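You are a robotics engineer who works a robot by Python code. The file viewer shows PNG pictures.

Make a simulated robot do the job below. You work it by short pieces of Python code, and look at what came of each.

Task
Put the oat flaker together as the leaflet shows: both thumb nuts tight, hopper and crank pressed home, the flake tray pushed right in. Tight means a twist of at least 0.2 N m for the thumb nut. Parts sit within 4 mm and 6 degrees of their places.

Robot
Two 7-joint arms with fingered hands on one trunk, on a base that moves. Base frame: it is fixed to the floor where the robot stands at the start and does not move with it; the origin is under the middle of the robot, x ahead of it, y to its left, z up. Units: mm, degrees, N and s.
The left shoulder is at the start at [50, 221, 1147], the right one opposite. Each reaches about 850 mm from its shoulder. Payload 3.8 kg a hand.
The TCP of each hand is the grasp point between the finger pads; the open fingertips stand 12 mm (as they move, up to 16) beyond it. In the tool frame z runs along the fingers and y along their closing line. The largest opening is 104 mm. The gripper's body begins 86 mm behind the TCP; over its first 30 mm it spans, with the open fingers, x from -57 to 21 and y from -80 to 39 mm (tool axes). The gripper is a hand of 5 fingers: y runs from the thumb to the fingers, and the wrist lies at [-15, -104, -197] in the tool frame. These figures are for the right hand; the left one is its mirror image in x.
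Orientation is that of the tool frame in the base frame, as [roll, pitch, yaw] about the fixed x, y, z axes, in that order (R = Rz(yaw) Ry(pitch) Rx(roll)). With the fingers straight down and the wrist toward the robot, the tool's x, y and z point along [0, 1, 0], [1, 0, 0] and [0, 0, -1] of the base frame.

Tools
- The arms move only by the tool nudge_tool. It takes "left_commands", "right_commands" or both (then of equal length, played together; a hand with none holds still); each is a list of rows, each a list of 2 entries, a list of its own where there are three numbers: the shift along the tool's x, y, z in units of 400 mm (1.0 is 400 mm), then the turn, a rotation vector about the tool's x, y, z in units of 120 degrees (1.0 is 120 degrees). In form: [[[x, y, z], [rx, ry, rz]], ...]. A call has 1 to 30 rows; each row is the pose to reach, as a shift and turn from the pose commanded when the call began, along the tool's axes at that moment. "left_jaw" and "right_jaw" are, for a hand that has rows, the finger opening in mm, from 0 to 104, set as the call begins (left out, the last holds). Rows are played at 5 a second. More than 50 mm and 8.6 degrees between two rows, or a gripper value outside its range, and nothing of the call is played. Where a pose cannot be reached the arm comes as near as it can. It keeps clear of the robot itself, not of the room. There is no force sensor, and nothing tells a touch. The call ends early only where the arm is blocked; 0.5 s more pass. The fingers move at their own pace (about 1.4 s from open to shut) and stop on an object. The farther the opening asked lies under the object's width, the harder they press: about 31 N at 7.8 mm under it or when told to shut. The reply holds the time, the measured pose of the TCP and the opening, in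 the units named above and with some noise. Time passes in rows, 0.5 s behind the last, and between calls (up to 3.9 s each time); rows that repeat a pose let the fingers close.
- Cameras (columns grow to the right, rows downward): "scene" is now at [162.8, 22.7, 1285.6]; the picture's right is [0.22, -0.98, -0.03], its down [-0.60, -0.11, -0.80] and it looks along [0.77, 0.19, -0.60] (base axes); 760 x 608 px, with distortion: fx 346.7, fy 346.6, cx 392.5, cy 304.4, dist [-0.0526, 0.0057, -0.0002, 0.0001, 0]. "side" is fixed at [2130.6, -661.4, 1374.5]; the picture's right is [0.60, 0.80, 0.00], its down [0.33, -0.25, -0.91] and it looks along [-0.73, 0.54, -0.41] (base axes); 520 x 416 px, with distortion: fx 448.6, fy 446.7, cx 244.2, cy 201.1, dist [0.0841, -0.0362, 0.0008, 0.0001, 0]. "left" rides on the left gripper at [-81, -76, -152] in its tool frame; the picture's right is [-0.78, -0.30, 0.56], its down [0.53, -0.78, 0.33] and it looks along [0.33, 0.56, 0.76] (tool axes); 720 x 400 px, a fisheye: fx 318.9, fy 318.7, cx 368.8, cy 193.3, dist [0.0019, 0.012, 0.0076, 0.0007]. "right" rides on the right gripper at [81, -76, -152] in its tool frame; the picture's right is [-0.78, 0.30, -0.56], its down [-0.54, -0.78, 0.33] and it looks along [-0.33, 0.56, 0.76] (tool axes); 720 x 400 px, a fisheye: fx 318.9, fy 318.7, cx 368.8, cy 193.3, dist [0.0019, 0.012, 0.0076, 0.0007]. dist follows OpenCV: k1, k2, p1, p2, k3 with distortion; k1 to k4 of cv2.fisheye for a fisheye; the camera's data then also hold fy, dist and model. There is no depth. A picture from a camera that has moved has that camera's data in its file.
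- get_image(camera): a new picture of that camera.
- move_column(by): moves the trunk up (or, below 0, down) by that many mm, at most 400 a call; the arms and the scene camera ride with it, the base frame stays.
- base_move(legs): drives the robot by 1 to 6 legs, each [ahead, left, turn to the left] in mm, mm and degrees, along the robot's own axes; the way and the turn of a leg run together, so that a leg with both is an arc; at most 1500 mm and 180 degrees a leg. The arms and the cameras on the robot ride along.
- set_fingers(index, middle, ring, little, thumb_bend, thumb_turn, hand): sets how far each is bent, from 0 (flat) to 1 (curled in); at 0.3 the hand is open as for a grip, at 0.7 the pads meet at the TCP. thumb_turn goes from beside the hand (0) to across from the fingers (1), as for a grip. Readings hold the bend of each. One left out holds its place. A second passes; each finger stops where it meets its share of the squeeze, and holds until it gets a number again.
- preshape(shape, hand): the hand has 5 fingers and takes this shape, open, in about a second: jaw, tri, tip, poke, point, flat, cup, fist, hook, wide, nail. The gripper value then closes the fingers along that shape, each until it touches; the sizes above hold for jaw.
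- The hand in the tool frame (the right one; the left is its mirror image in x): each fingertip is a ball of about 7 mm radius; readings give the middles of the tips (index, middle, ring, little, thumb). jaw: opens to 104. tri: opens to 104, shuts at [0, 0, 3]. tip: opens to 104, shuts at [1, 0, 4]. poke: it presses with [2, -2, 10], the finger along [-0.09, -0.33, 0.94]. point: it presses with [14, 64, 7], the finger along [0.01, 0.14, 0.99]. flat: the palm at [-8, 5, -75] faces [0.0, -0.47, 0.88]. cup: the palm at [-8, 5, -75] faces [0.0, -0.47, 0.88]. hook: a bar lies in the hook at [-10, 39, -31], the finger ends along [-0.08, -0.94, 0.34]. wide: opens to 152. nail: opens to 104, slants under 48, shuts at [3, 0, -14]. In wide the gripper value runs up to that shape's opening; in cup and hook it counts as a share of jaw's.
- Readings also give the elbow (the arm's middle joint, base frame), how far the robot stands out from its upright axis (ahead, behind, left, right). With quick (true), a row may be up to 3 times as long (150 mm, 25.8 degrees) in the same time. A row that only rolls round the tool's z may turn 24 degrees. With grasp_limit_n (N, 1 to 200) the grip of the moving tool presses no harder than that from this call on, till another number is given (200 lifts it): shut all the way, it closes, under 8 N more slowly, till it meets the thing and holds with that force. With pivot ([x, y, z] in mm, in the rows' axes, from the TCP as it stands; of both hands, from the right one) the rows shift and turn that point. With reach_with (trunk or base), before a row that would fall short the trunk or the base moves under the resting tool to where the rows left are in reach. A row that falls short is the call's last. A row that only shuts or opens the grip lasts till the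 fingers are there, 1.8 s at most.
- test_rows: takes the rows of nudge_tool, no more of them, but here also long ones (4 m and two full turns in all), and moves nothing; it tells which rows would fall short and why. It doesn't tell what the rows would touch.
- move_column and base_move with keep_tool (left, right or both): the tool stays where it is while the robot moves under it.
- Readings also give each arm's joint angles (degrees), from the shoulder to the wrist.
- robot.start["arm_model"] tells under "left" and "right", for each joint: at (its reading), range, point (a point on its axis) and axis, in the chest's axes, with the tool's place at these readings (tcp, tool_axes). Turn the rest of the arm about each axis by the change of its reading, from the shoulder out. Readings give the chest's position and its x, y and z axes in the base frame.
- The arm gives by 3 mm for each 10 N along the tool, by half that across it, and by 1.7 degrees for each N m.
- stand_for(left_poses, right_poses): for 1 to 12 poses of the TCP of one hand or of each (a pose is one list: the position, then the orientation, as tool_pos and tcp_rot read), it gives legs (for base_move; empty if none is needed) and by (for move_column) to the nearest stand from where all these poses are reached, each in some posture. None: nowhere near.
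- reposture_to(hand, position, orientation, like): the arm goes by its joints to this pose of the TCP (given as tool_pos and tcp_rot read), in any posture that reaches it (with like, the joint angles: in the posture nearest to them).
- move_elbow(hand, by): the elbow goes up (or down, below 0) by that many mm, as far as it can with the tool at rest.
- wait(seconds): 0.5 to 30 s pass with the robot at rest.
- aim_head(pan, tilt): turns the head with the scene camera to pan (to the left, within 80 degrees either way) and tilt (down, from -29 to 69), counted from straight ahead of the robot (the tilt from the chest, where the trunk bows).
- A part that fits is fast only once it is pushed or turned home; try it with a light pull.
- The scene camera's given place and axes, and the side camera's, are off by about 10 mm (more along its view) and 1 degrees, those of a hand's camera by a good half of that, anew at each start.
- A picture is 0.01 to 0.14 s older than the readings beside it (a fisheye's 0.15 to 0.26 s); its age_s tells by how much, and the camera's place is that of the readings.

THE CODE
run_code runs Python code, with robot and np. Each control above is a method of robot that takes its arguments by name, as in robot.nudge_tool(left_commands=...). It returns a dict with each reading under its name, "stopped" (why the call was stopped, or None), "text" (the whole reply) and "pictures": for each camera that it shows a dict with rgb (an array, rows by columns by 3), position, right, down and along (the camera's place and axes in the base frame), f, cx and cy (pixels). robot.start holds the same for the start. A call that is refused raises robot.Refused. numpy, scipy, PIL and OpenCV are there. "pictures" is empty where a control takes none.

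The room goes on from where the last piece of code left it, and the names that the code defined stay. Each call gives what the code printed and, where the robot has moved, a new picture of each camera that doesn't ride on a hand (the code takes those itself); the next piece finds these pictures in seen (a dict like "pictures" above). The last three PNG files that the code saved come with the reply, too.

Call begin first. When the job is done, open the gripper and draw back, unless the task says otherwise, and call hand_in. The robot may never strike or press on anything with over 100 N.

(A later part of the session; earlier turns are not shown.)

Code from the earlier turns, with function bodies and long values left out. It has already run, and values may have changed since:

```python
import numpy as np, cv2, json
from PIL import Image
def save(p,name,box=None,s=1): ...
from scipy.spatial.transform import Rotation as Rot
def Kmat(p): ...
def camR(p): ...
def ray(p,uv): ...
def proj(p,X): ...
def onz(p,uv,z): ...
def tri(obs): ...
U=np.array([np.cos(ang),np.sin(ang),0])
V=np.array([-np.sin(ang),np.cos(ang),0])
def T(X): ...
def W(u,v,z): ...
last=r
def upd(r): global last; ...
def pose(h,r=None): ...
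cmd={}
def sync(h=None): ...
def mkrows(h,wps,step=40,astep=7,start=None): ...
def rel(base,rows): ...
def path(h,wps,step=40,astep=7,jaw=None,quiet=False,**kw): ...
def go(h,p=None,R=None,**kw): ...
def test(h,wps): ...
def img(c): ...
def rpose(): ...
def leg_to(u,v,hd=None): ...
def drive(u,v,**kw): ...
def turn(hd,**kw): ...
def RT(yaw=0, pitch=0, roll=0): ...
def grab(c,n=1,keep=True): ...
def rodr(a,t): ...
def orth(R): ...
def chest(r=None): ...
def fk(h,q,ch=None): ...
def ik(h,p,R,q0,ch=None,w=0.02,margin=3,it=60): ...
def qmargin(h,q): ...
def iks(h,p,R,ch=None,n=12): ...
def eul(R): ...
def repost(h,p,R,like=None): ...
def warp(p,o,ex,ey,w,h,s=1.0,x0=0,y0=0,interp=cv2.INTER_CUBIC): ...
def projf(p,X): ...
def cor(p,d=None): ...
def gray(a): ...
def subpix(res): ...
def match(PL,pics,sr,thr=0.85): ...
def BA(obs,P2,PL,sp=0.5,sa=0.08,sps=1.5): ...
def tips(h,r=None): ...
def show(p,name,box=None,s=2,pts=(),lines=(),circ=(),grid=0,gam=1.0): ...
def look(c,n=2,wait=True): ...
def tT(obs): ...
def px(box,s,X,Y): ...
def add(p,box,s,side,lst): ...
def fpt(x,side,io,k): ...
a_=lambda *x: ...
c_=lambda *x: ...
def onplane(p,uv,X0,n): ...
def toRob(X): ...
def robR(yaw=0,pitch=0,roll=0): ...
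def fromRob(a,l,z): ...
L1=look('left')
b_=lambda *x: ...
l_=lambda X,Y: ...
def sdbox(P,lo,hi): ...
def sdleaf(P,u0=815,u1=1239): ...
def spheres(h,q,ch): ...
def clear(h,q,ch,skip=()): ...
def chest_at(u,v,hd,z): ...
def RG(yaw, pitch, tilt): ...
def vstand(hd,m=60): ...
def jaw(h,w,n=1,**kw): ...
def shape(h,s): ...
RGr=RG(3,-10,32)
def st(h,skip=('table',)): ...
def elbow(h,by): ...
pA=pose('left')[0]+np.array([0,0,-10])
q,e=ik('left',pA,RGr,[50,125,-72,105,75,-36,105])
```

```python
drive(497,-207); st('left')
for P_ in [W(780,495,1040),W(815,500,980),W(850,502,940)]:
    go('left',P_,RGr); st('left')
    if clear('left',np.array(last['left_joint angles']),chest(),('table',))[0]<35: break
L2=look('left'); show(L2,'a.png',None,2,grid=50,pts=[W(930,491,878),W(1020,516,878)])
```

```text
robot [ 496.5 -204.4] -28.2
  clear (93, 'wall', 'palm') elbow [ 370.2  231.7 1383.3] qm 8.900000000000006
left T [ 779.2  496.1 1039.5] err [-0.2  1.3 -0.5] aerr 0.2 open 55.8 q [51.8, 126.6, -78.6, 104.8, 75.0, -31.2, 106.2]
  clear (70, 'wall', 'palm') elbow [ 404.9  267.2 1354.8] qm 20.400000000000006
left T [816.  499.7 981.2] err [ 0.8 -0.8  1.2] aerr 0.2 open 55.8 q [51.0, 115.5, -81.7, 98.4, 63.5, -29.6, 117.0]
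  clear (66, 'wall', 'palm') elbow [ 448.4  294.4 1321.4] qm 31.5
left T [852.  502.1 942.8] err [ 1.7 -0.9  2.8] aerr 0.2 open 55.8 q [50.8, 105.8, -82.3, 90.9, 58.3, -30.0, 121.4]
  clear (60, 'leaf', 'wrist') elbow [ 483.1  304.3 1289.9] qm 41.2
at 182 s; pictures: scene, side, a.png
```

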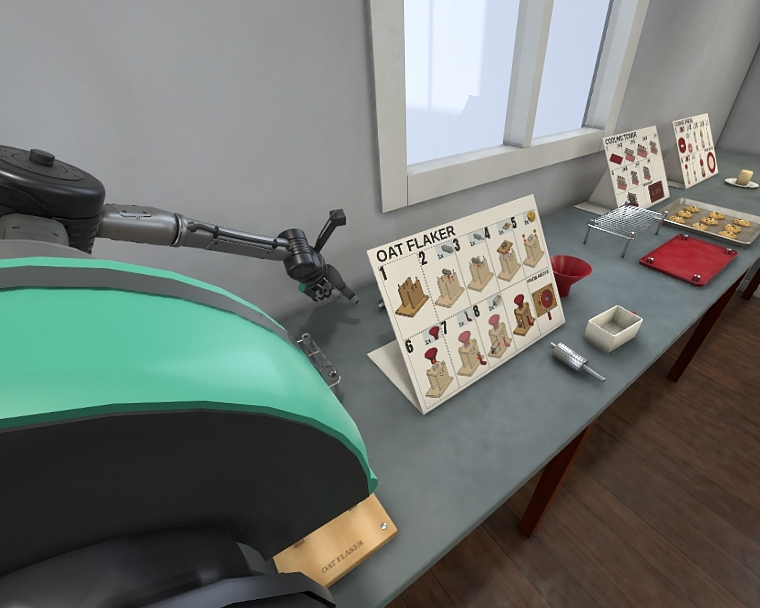

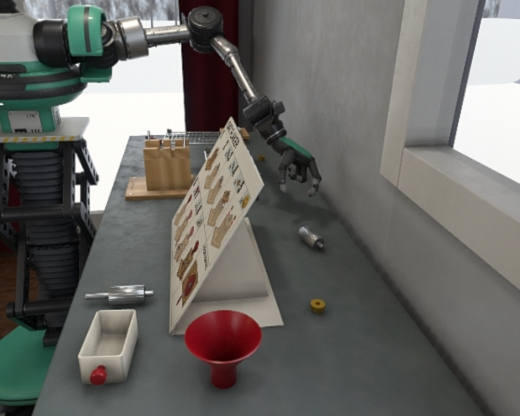

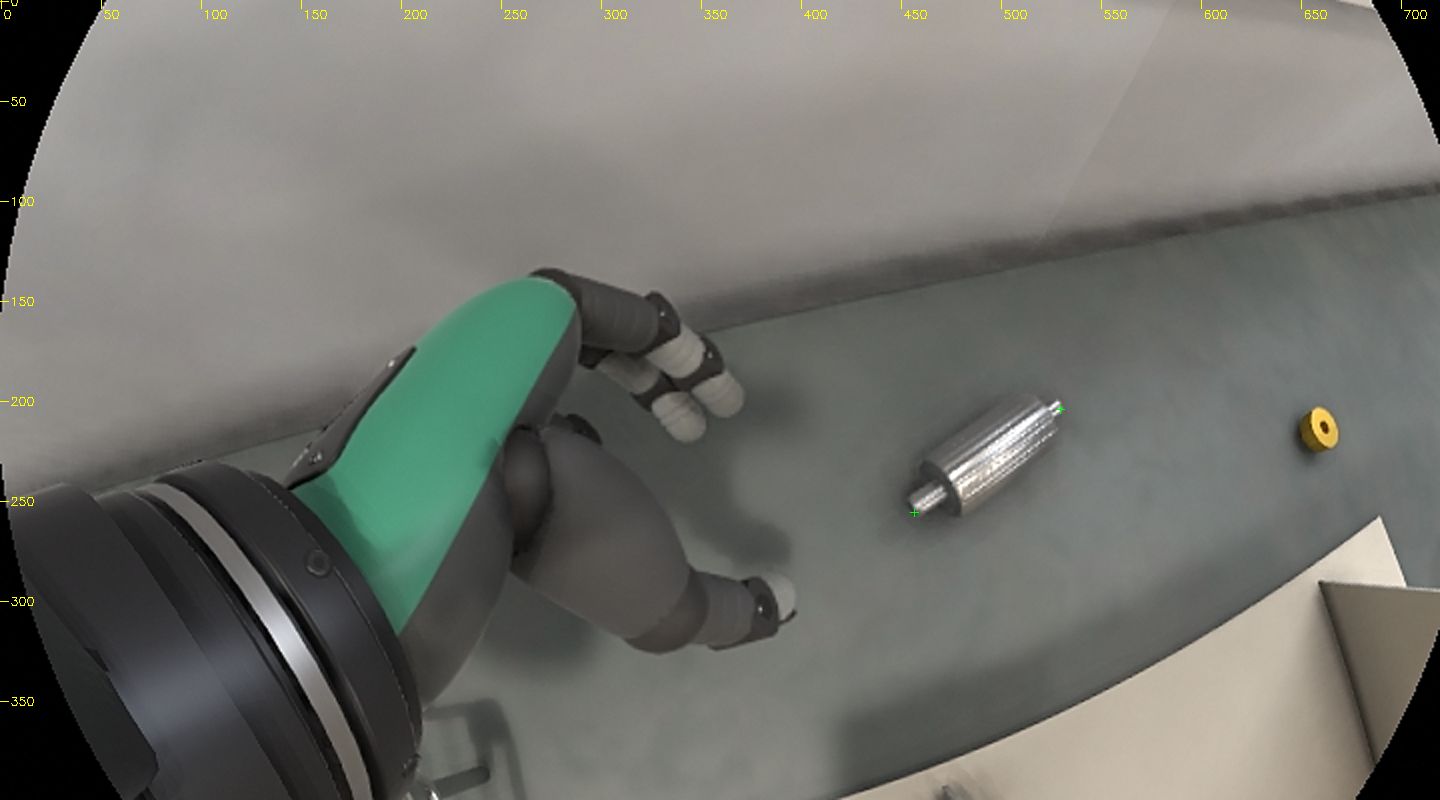

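```python
go('left',W(930,505,930),RGr); st('left')
L3=look('left')
show(L2,'a.png',(430,170,700,280),5,grid=20); show(L3,'b.png',(330,140,660,340),4,grid=20)
```

```text
left T [929.4 505.  928.3] err [-0.5  0.3 -1.7] aerr 0.1 open 55.8 q [52.3, 91.1, -76.2, 76.3, 60.4, -36.1, 114.5]
  clear (29, 'leaf', 'wrist') elbow [ 542.6  310.5 1238.4] qm 55.900000000000006
at 184 s; pictures: scene, side, a.png, b.png
```

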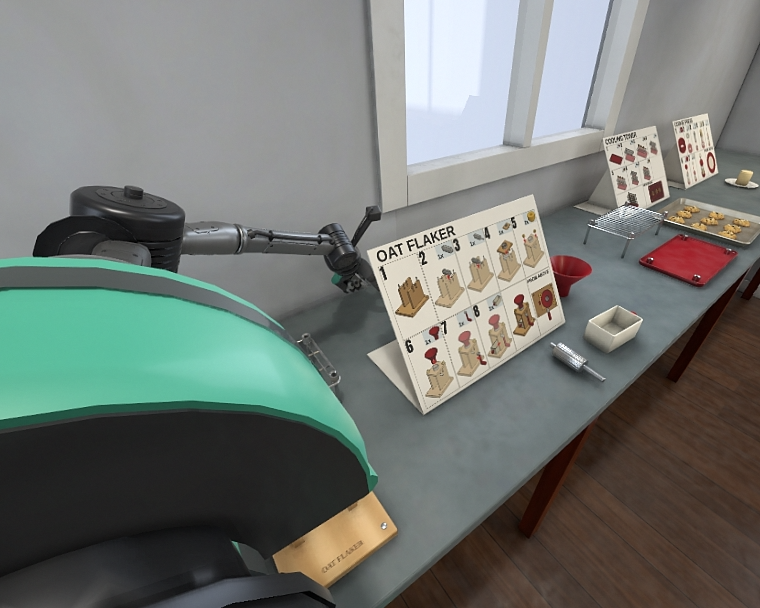

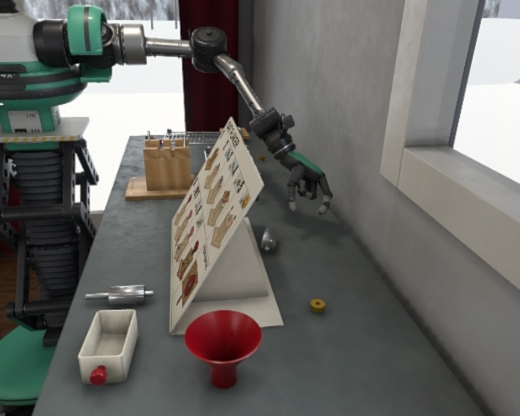

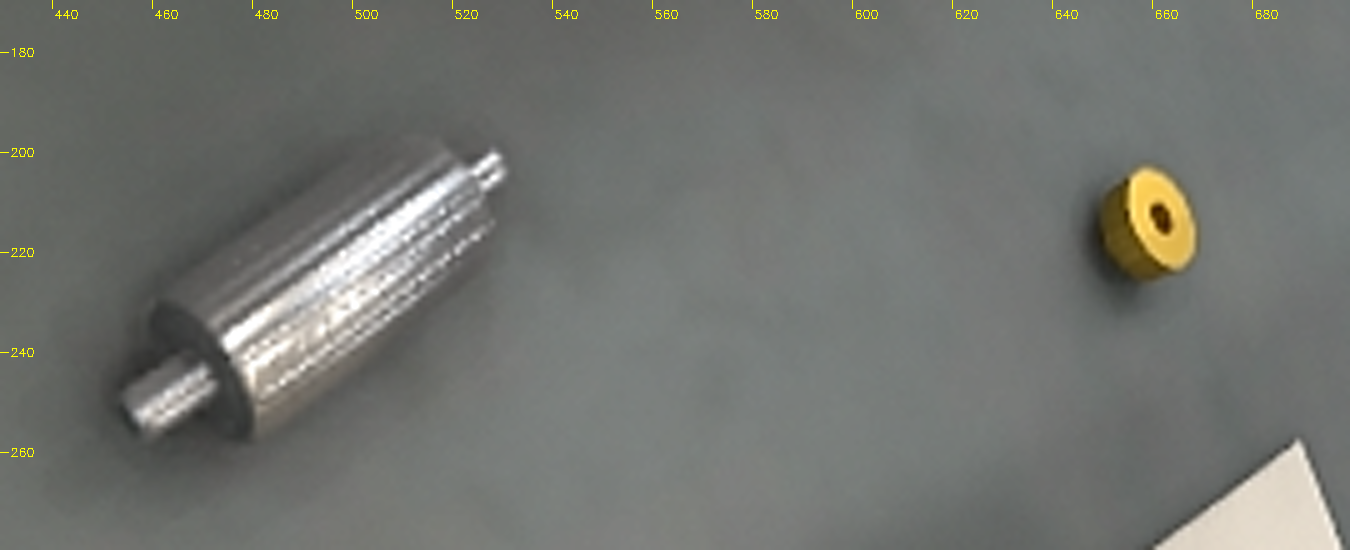

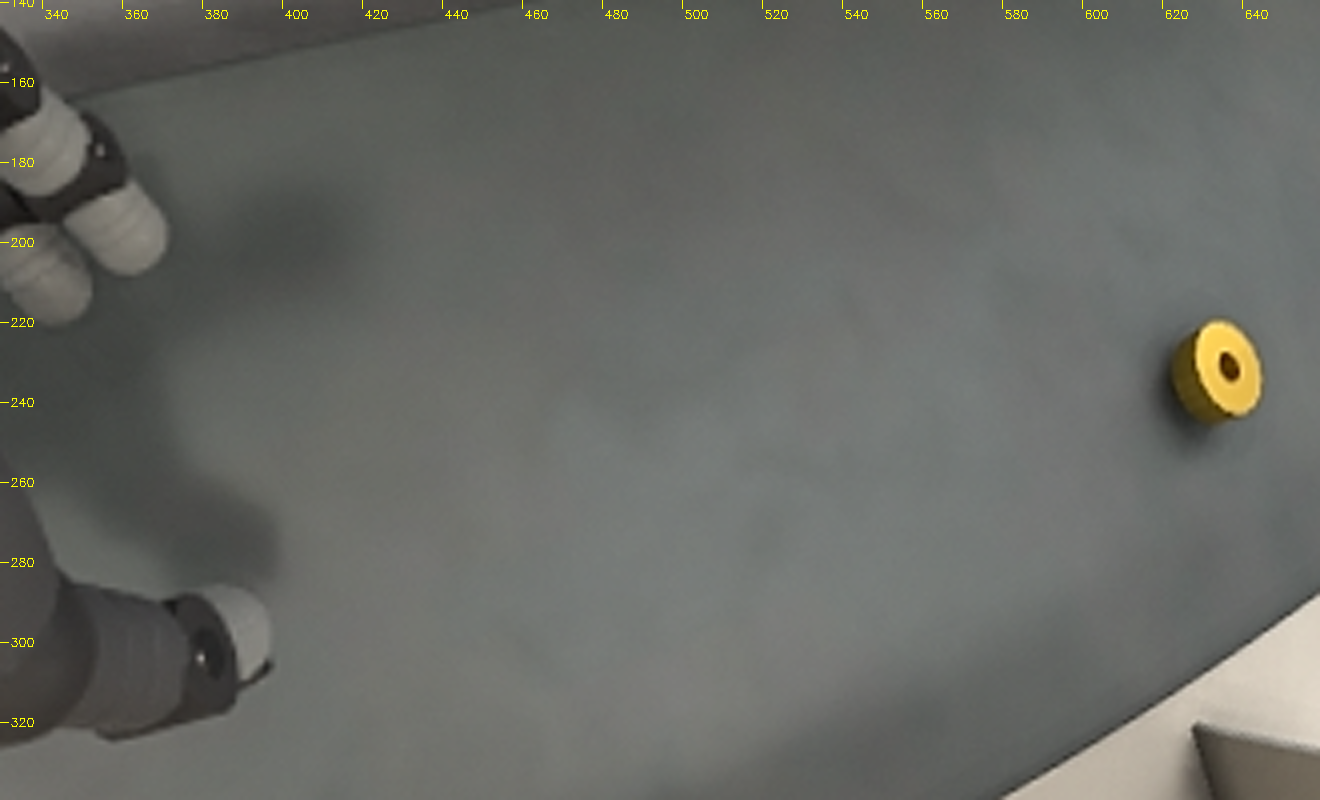

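```python
print(T(tips('left')))
upd(robot.wait(seconds=1))
L4=look('left'); D2=look('side',3)
show(L4,'a.png',None,2,grid=50); show(D2,'b.png',(200,130,380,330),5,grid=20)
```

```text
[[937.2 540.5 923.4]
 [923.2 538.4 914.6]
 [878.1 502.2 962.3]
 [866.2 499.  963.3]
 [932.8 469.6 931.7]]
at 188 s; pictures: scene, side, a.png, b.png
```

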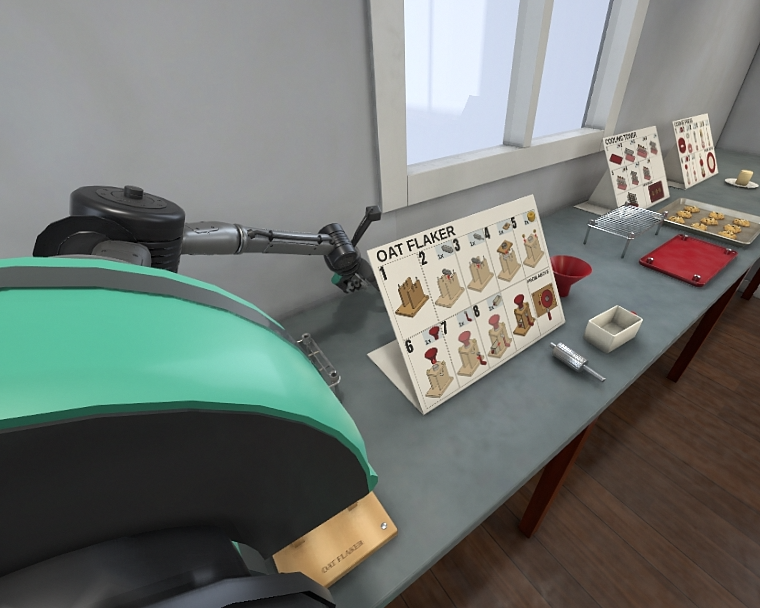

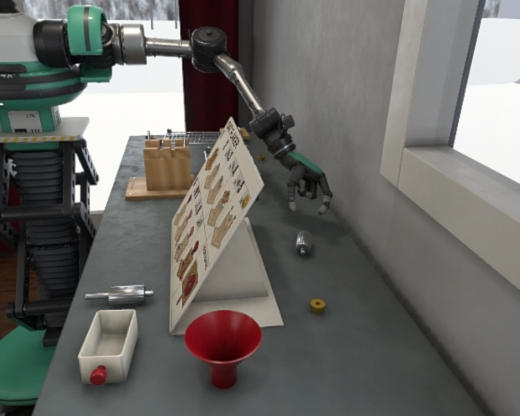

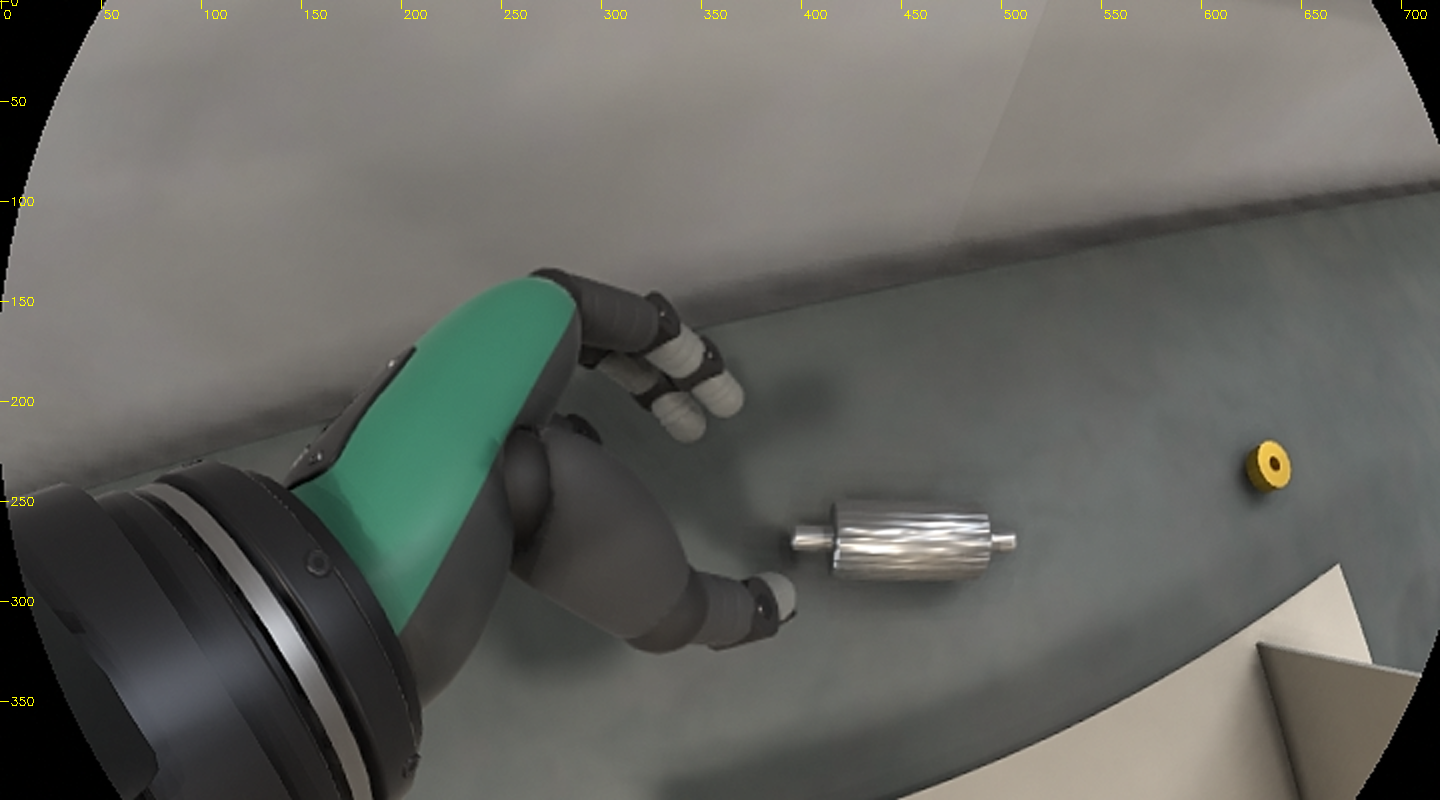

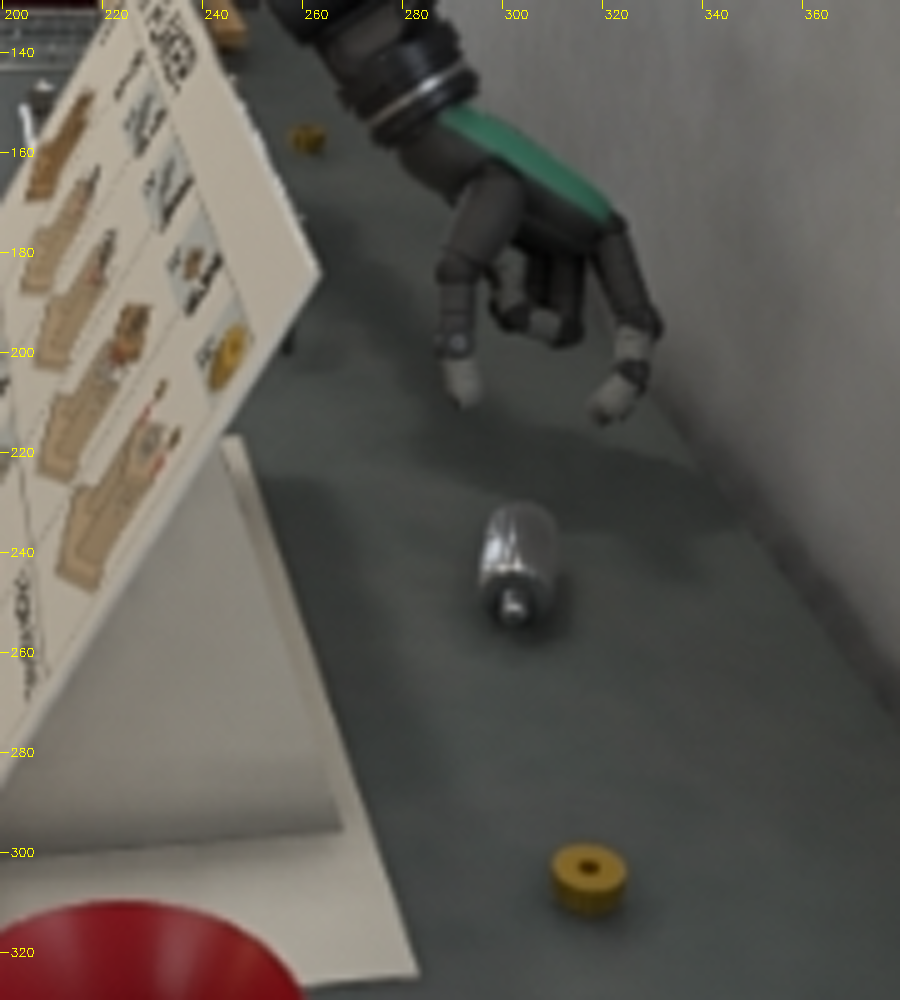

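```python
ims=[]
for i in range(6):
    p=look('left',1,False); print(last['time_s'])
    ims.append(show(p,None,(330,100,700,400),1.2)); upd(robot.wait(seconds=1))
Image.fromarray(np.vstack([np.hstack(ims[:3]),np.hstack(ims[3:])])).save('a.png')
print(T(onz(L4,l_(792,538),878)),T(onz(L4,l_(1016,541),878)))
```

```text
187.7
188.7
189.7
190.7
191.7
192.7
[953.5 496.4 878. ] [1042.9  467.9  878. ]
at 194 s; pictures: scene, side, a.png
```

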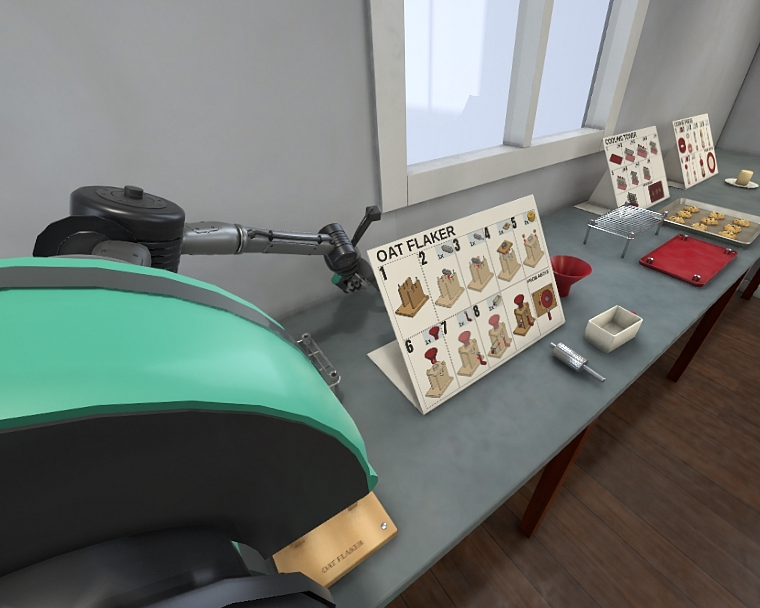

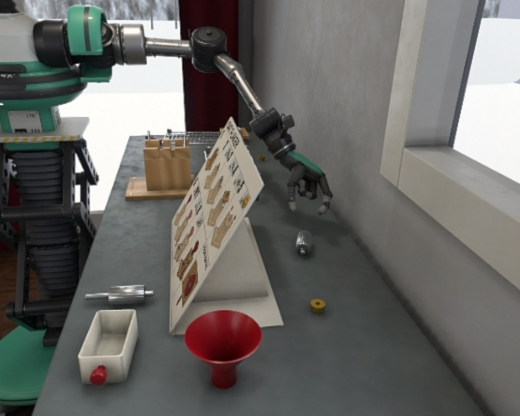

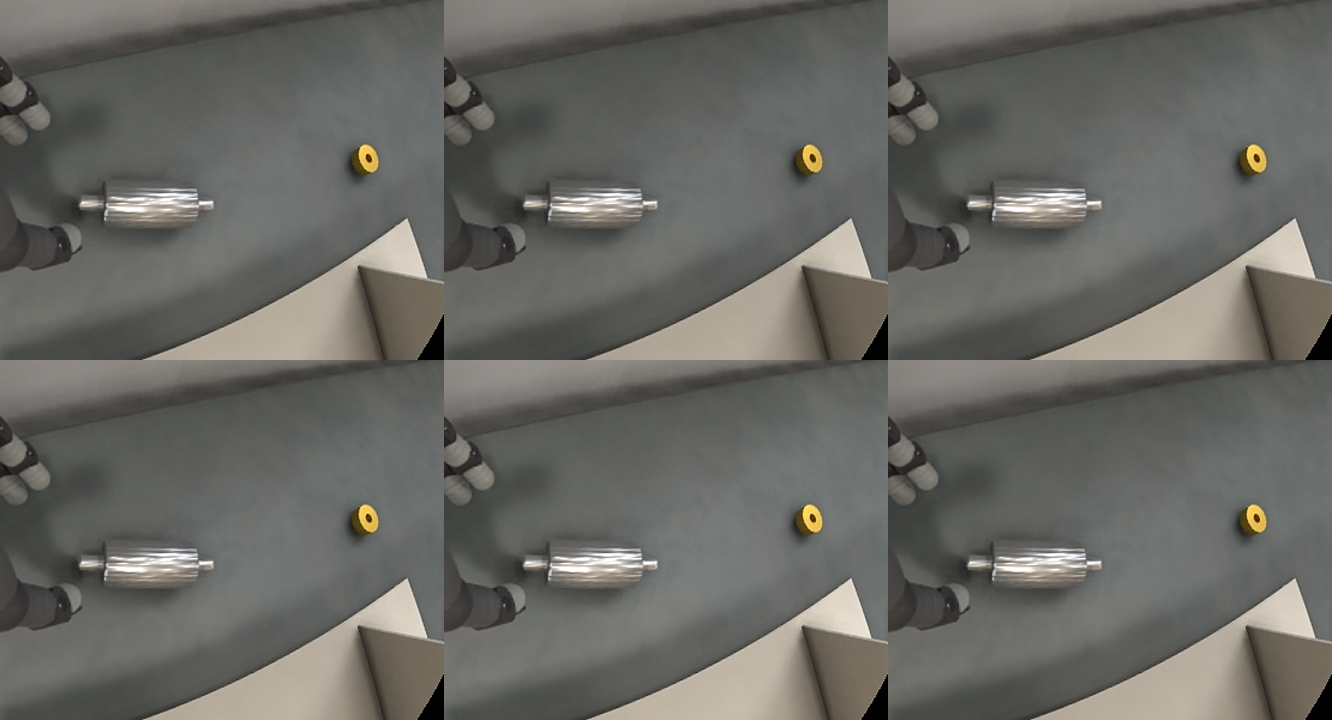

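```python
q0=np.array(last['left_joint angles'])
for yaw in (-18,-28):
  for tilt in (10,20,30):
    for pitch in (-10,-15):
      q,e=ik('left',W(996,482.7,883),RG(yaw,pitch,tilt),q0); print(yaw,tilt,pitch,round(e,1),clear('left',q,chest(),('table',)),q.round(),T(fk('left',q)[2][5]).round(),T(fk('left',q)[2][3]).round())
L5=look('left'); 
def cyl(c,ax,r,h0,h1,n=24):
    ax=np.array(ax,float)/np.linalg.norm(ax); a=np.cross(ax,[0.1,0.2,0.97]);a/=np.linalg.norm(a);b=np.cross(ax,a); t=np.linspace(0,2*np.pi,n)
    return [c+h*ax+r*(np.cos(t)[:,None]*a+np.sin(t)[:,None]*b) for h in (h0,h1)]
def roller(c,ax,long=0): return cyl(c,ax,16,-31,31)+cyl(c,ax,5,-47,47+long)
def dirv(a): return np.cos(np.radians(a))*U+np.sin(np.radians(a))*V
show(L5,'a.png',(370,220,540,320),7,lines=roller(W(998.2,482.2,878),dirv(-17.7)),grid=20)
```

```text
-18 10 -10 0.0 (-14, 'leaf', 'fore') [ 63.  63. -74.  40.  72. -50.  59.] [ 928.  432. 1090.] [ 658.  267. 1183.]
-18 10 -15 0.1 (-23, 'leaf', 'fore') [ 65.  57. -69.  26.  77. -53.  46.] [ 933.  449. 1095.] [ 686.  247. 1178.]
-18 20 -10 0.0 (12, 'leaf', 'fore') [ 57.  70. -72.  47.  78. -40.  63.] [ 896.  440. 1079.] [ 628.  282. 1186.]
-18 20 -15 0.0 (12, 'leaf', 'fore') [ 58.  65. -66.  38.  84. -46.  53.] [ 902.  456. 1084.] [ 645.  272. 1178.]
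-18 30 -10 0.0 (36, 'leaf', 'fore') [ 50.  74. -70.  52.  86. -29.  65.] [ 867.  446. 1062.] [ 605.  290. 1188.]
-18 30 -15 0.0 (37, 'leaf', 'fore') [ 49.  70. -63.  45.  93. -36.  55.] [ 872.  461. 1068.] [ 617.  284. 1178.]
-28 10 -10 0.1 (-7, 'leaf', 'fore') [ 62.  63. -70.  37.  78. -47.  43.] [ 920.  444. 1090.] [ 658.  266. 1180.]
-28 10 -15 0.3 (-23, 'leaf', 'fore') [ 66.  53. -64.  16.  80. -53.  27.] [ 928.  460. 1095.] [ 703.  234. 1177.]
-28 20 -10 0.1 (23, 'leaf', 'fore') [ 54.  67. -65.  41.  87. -40.  42.] [ 890.  458. 1079.] [ 633.  278. 1178.]
-28 20 -15 0.1 (11, 'leaf', 'fore') [ 58.  61. -59.  28.  89. -48.  31.] [ 898.  473. 1084.] [ 662.  261. 1171.]
-28 30 -10 0.1 (47, 'leaf', 'fore') [ 45.  70. -56.  43.  99. -33.  36.] [ 862.  469. 1062.] [ 613.  283. 1171.]
-28 30 -15 0.1 (40, 'leaf', 'fore') [ 48.  64. -52.  33.  99. -42.  30.] [ 870.  483. 1068.] [ 636.  271. 1163.]
at 194 s; pictures: scene, side, a.png
```

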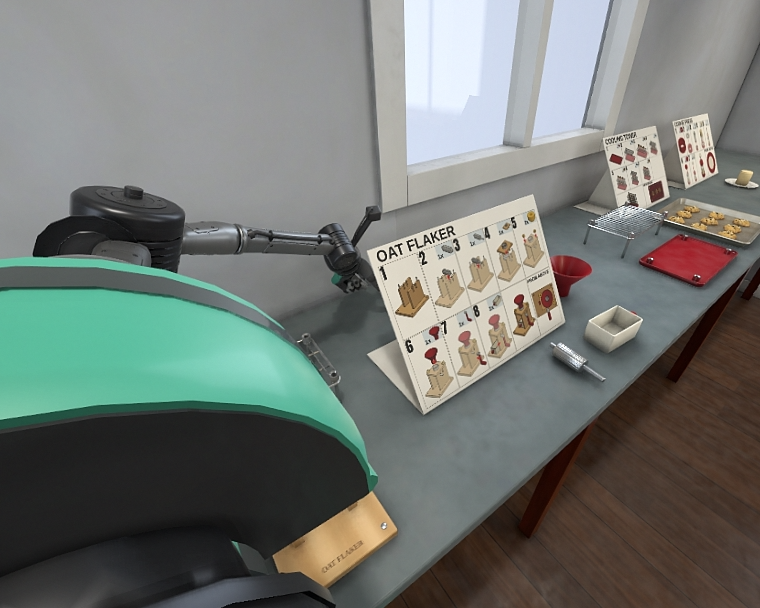

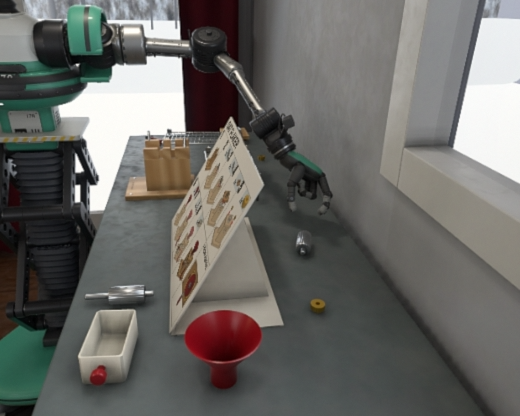

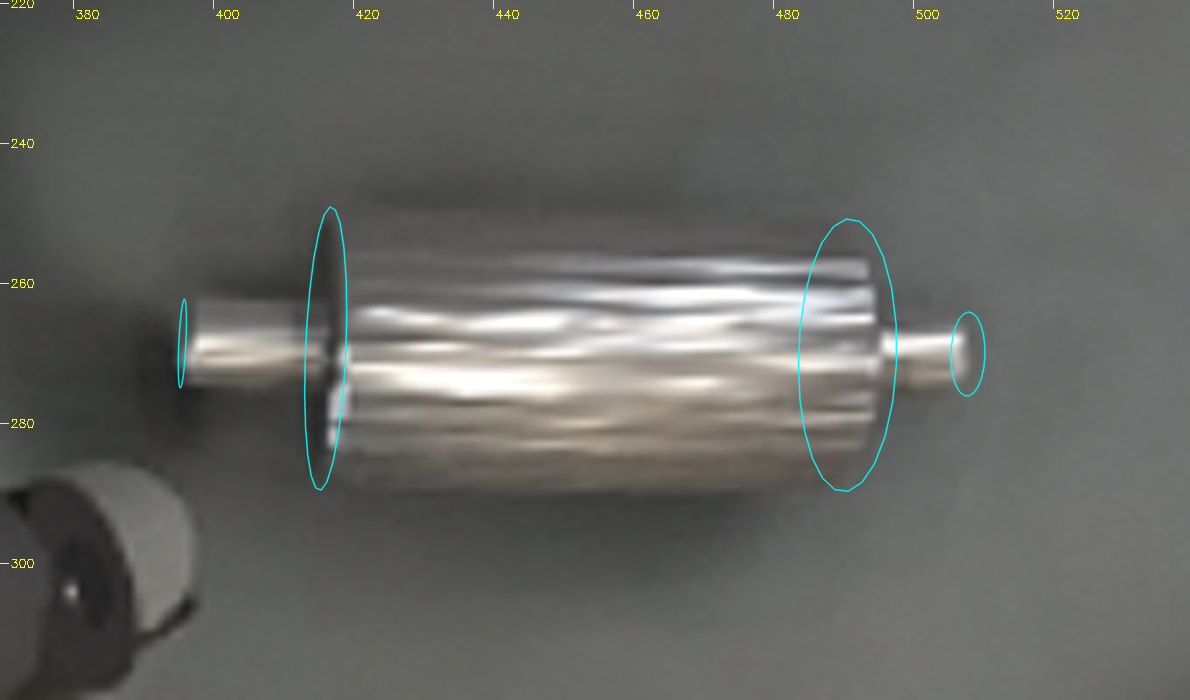

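```python
tT([(L2,l_(1379,517)),(L4,l_(1339,564))]); tT([(L2,l_(1319,581)),(L4,l_(1257,643))]); print('nut2'); tT([(L2,l_(1324,427)),(L4,l_(1274,464)),(L1,l_(1262,118))])
RGr=RG(-20,-10,30)
go('left',W(950,497,925),RGr,step=15,astep=4); st('left')
go('left',W(985,486.5,912),RGr,step=12); st('left')
L6=look('left'); show(L6,'a.png',(280,130,560,380),4,lines=roller(W(997.3,482.5,877),dirv(-17.7)),grid=20); print(T(tips('left')))
```

```text
[1262.7  378.9  851.9] [0.4 0.4]
[1168.8  370.5  858.4] [0.3 0.3]
nut2
[1214.3  451.7  872.8] [0.4 1.  1.3]
left T [949.6 496.7 925.8] err [-0.5 -0.1  0.8] aerr 0.2 open 55.8 q [52.1, 86.5, -74.0, 63.5, 94.8, -29.1, 59.8]
  clear (53, 'wall', 'palm') elbow [ 559.5  306.1 1233.1] qm 60.5
left T [983.2 486.9 912.7] err [-1.3  1.2  0.7] aerr 0.3 open 55.8 q [53.9, 79.4, -72.7, 57.4, 90.3, -30.9, 61.5]
  clear (45, 'leaf', 'fore') elbow [ 586.2  299.8 1208. ] qm 55.4
[[1004.1  516.   907.3]
 [ 990.1  519.7  899.1]
 [ 936.   503.9  948.5]
 [ 923.8  505.5  950. ]
 [ 972.2  452.6  916.2]]
at 198 s; pictures: scene, side, a.png
```

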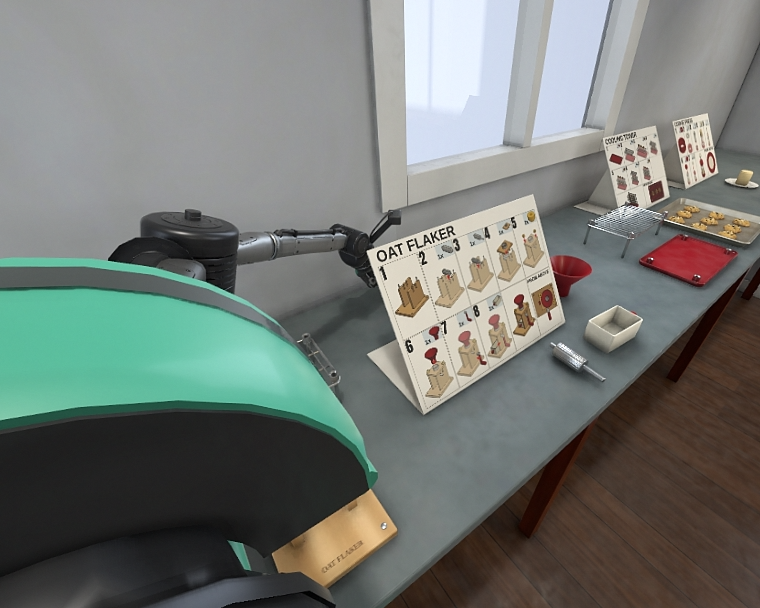

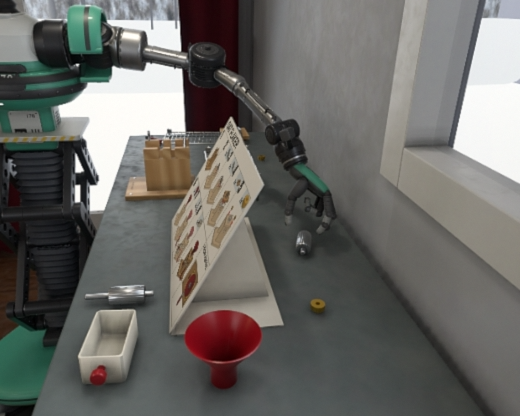

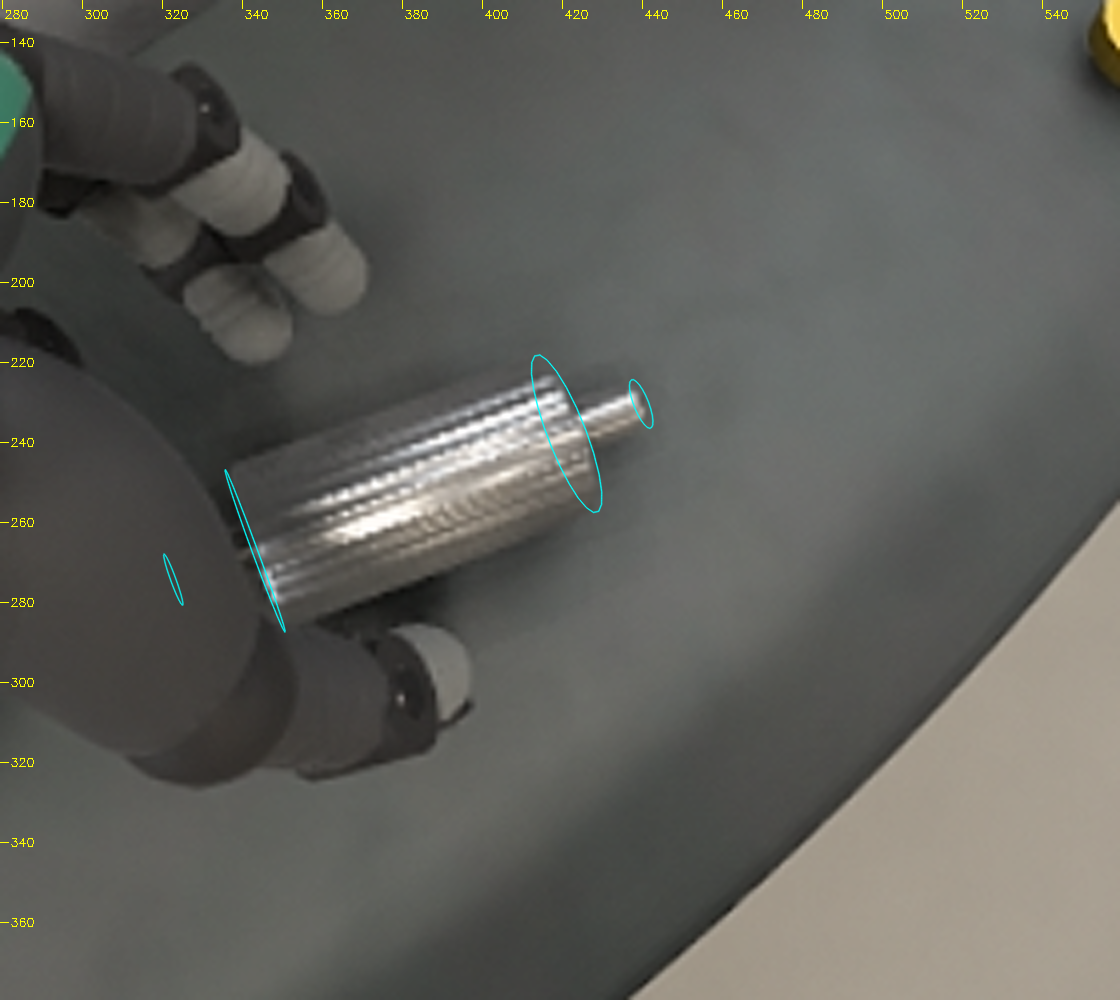

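```python
jaw('left',50)
def fine(h,p,R,tol=0.8,n=3,**kw):
    go(h,p,R,quiet=True,**kw)
    for i in range(n):
        upd(robot.wait(seconds=0.5)); pm,Rm=pose(h); e=p-pm; er=Rot.from_matrix(R@Rm.T)
        if np.linalg.norm(e)<tol and np.degrees(er.magnitude())<0.4: break
        if np.linalg.norm(e)>8: print('big error',e); break
        go(h,cmd[h][0]+e,er.as_matrix()@cmd[h][1],quiet=True)
    pm,Rm=pose(h); print(h,'T',T(pm),'err',T(pm)-T(p),'aerr %.1f'%np.degrees(Rot.from_matrix(R@Rm.T).magnitude()),'open',last[h+'_opening'],'q',last[h+'_joint angles'])
fine('left',W(996,484,882.5),RGr,step=8); st('left'); print(T(tips('left')))
L7=look('left',1,False)
jaw('left',0,grasp_limit_n=25); jaw('left',0,2); print(last['left_opening'],T(tips('left')))
L8=look('left')
Image.fromarray(np.hstack([show(L7,None,(280,130,480,380),3),show(L8,None,(280,130,480,380),3)])).save('a.png')
```

```text
left T [996.5 483.5 882.5] err [ 0.5 -0.5  0. ] aerr 0.5 open 50.3 q [52.4, 73.4, -72.3, 50.3, 91.3, -28.8, 59.4]
  clear (38, 'leaf', 'fore') elbow [ 608.9  288.7 1188.1] qm 48.3
[[1015.6  509.5  878.3]
 [1002.4  514.5  869.6]
 [ 949.1  500.2  918.1]
 [ 937.6  503.8  918.6]
 [ 986.7  452.   885.8]]
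22.5 [[1013.1  498.1  880.7]
 [ 997.3  501.8  870.9]
 [ 945.9  505.1  927.6]
 [ 933.5  508.5  926.1]
 [ 991.2  464.2  883.8]]
at 207 s; pictures: scene, side, a.png
```

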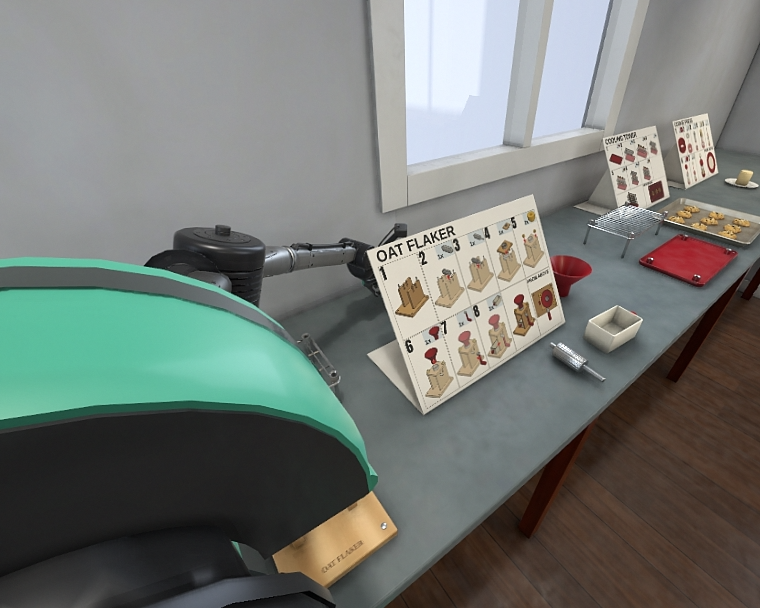

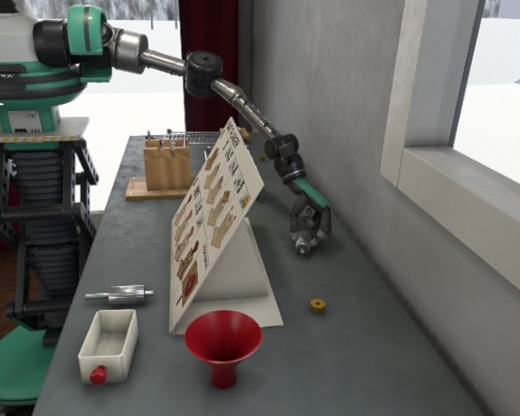

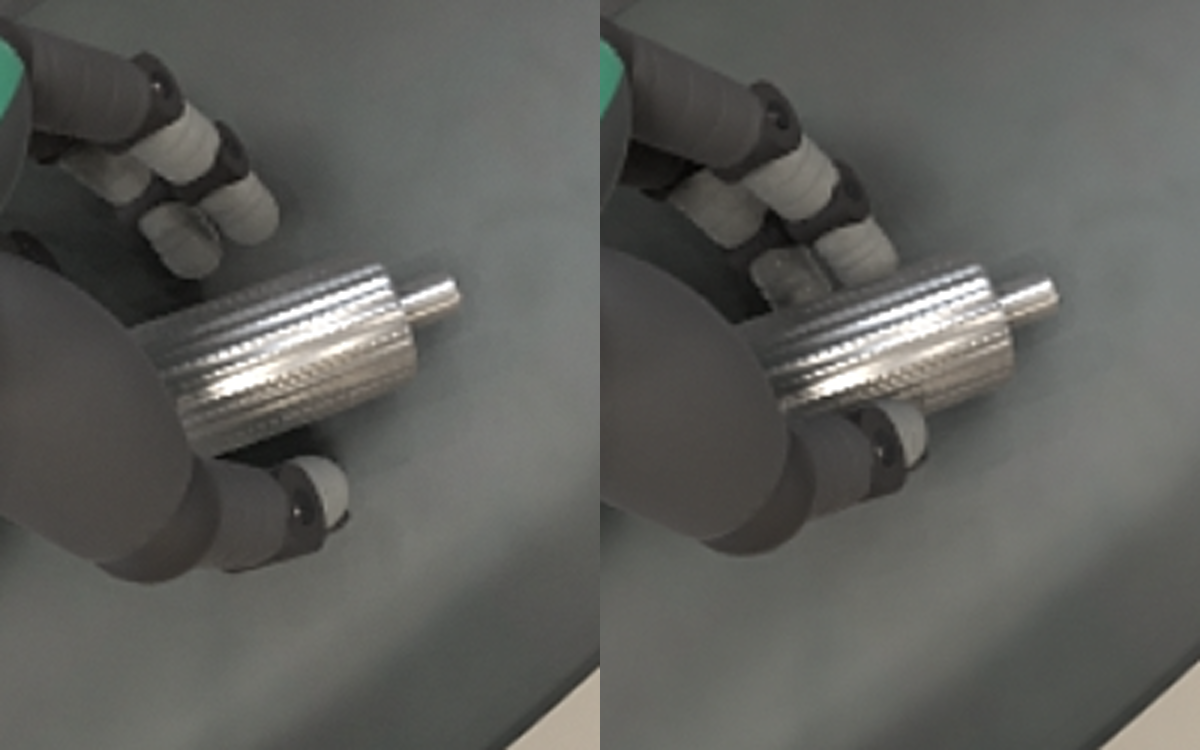

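```python
go('left',W(990,486,905),RGr,step=8); st('left')
L9=look('left'); print(last['left_opening'],last['left_fingertips'])
Image.fromarray(np.hstack([show(L8,None,(280,130,480,380),3),show(L9,None,(280,130,480,380),3)])).save('a.png')
```

```text
left T [989.8 484.8 903.8] err [-0.8 -0.9 -1.2] aerr 0.2 open 22.7 q [53.2, 77.2, -71.9, 55.2, 89.1, -30.6, 61.9]
  clear (41, 'leaf', 'fore') elbow [ 594.   298.  1202.6] qm 53.2
22.7 [[-9.2, 17.1, 4.8], [9.2, 19.3, 4.6], [24.9, -4.8, -66.4], [36.8, -5.5, -71.5], [0.1, -19.8, 2.9]]
at 209 s; pictures: scene, side, a.png
```

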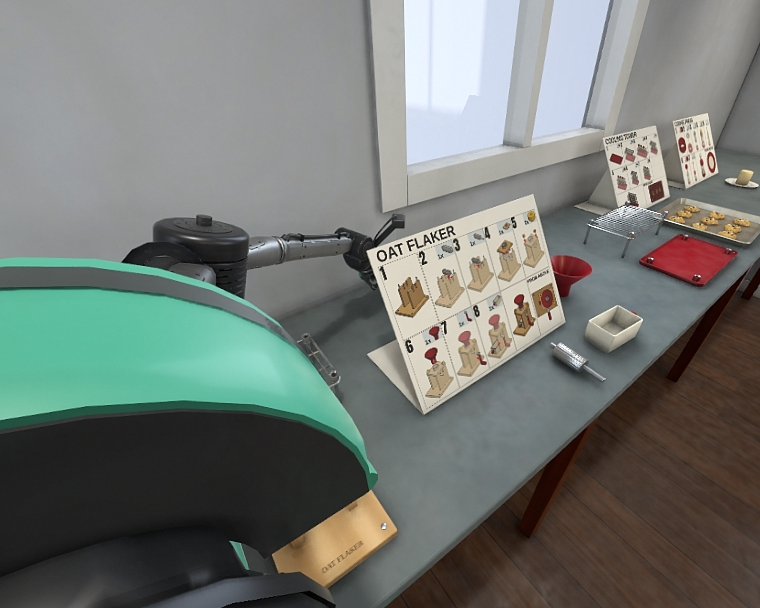

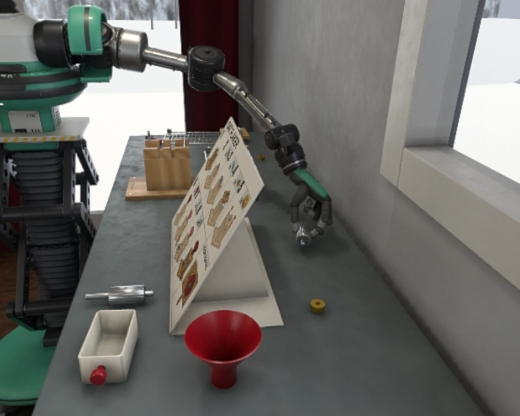

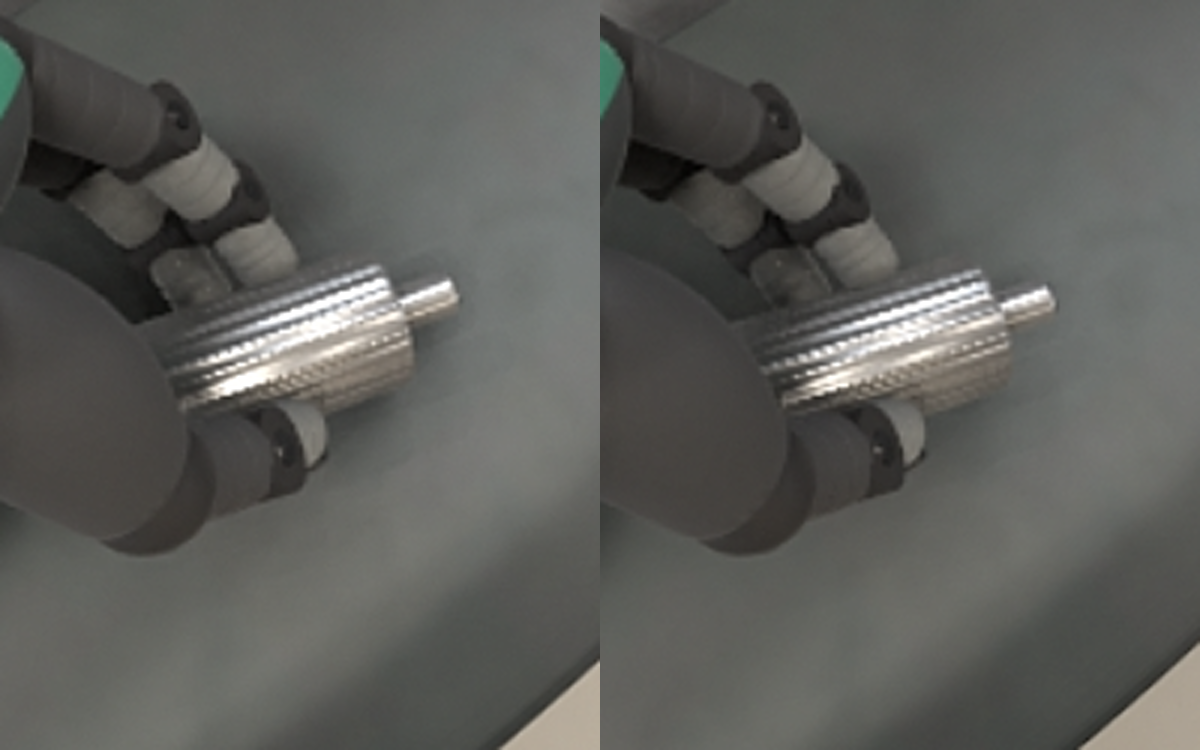

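```python
for P_ in [W(940,495,925),W(860,495,950),W(810,495,1000),W(740,490,1090)]:
    go('left',P_,RGr,step=20); st('left')
    if clear('left',np.array(last['left_joint angles']),chest(),('table',))[0]<30: break
L9=look('left'); show(L9,'a.png',None,1.5)
```

```text
left T [940.1 494.7 924.3] err [-0.1 -0.3 -0.7] aerr 0.1 open 22.9 q [49.0, 88.7, -72.6, 66.8, 93.3, -27.7, 62.7]
  clear (56, 'wall', 'palm') elbow [ 549.9  311.9 1233.2] qm 58.3
left T [859.5 495.5 951. ] err [-0.2  0.7  1. ] aerr 0.1 open 22.6 q [50.3, 105.5, -81.0, 82.5, 102.0, -22.0, 59.2]
  clear (54, 'wall', 'palm') elbow [ 485.5  304.  1289.8] qm 41.5
left T [809.7 495.9 999.3] err [ 0.1  0.9 -0.7] aerr 0.1 open 23.0 q [54.1, 116.9, -82.7, 90.5, 108.6, -24.7, 52.1]
  clear (53, 'wall', 'palm') elbow [ 438.1  290.8 1321.6] qm 30.099999999999994
left T [ 738.1  490.3 1089. ] err [-1.6  1.2 -1. ] aerr 0.2 open 23.0 q [61.2, 133.6, -79.8, 98.9, 115.9, -36.2, 42.8]
  clear (59, 'wall', 'palm') elbow [ 368.1  246.6 1349.8] qm 13.400000000000006
at 215 s; pictures: scene, side, a.png
```

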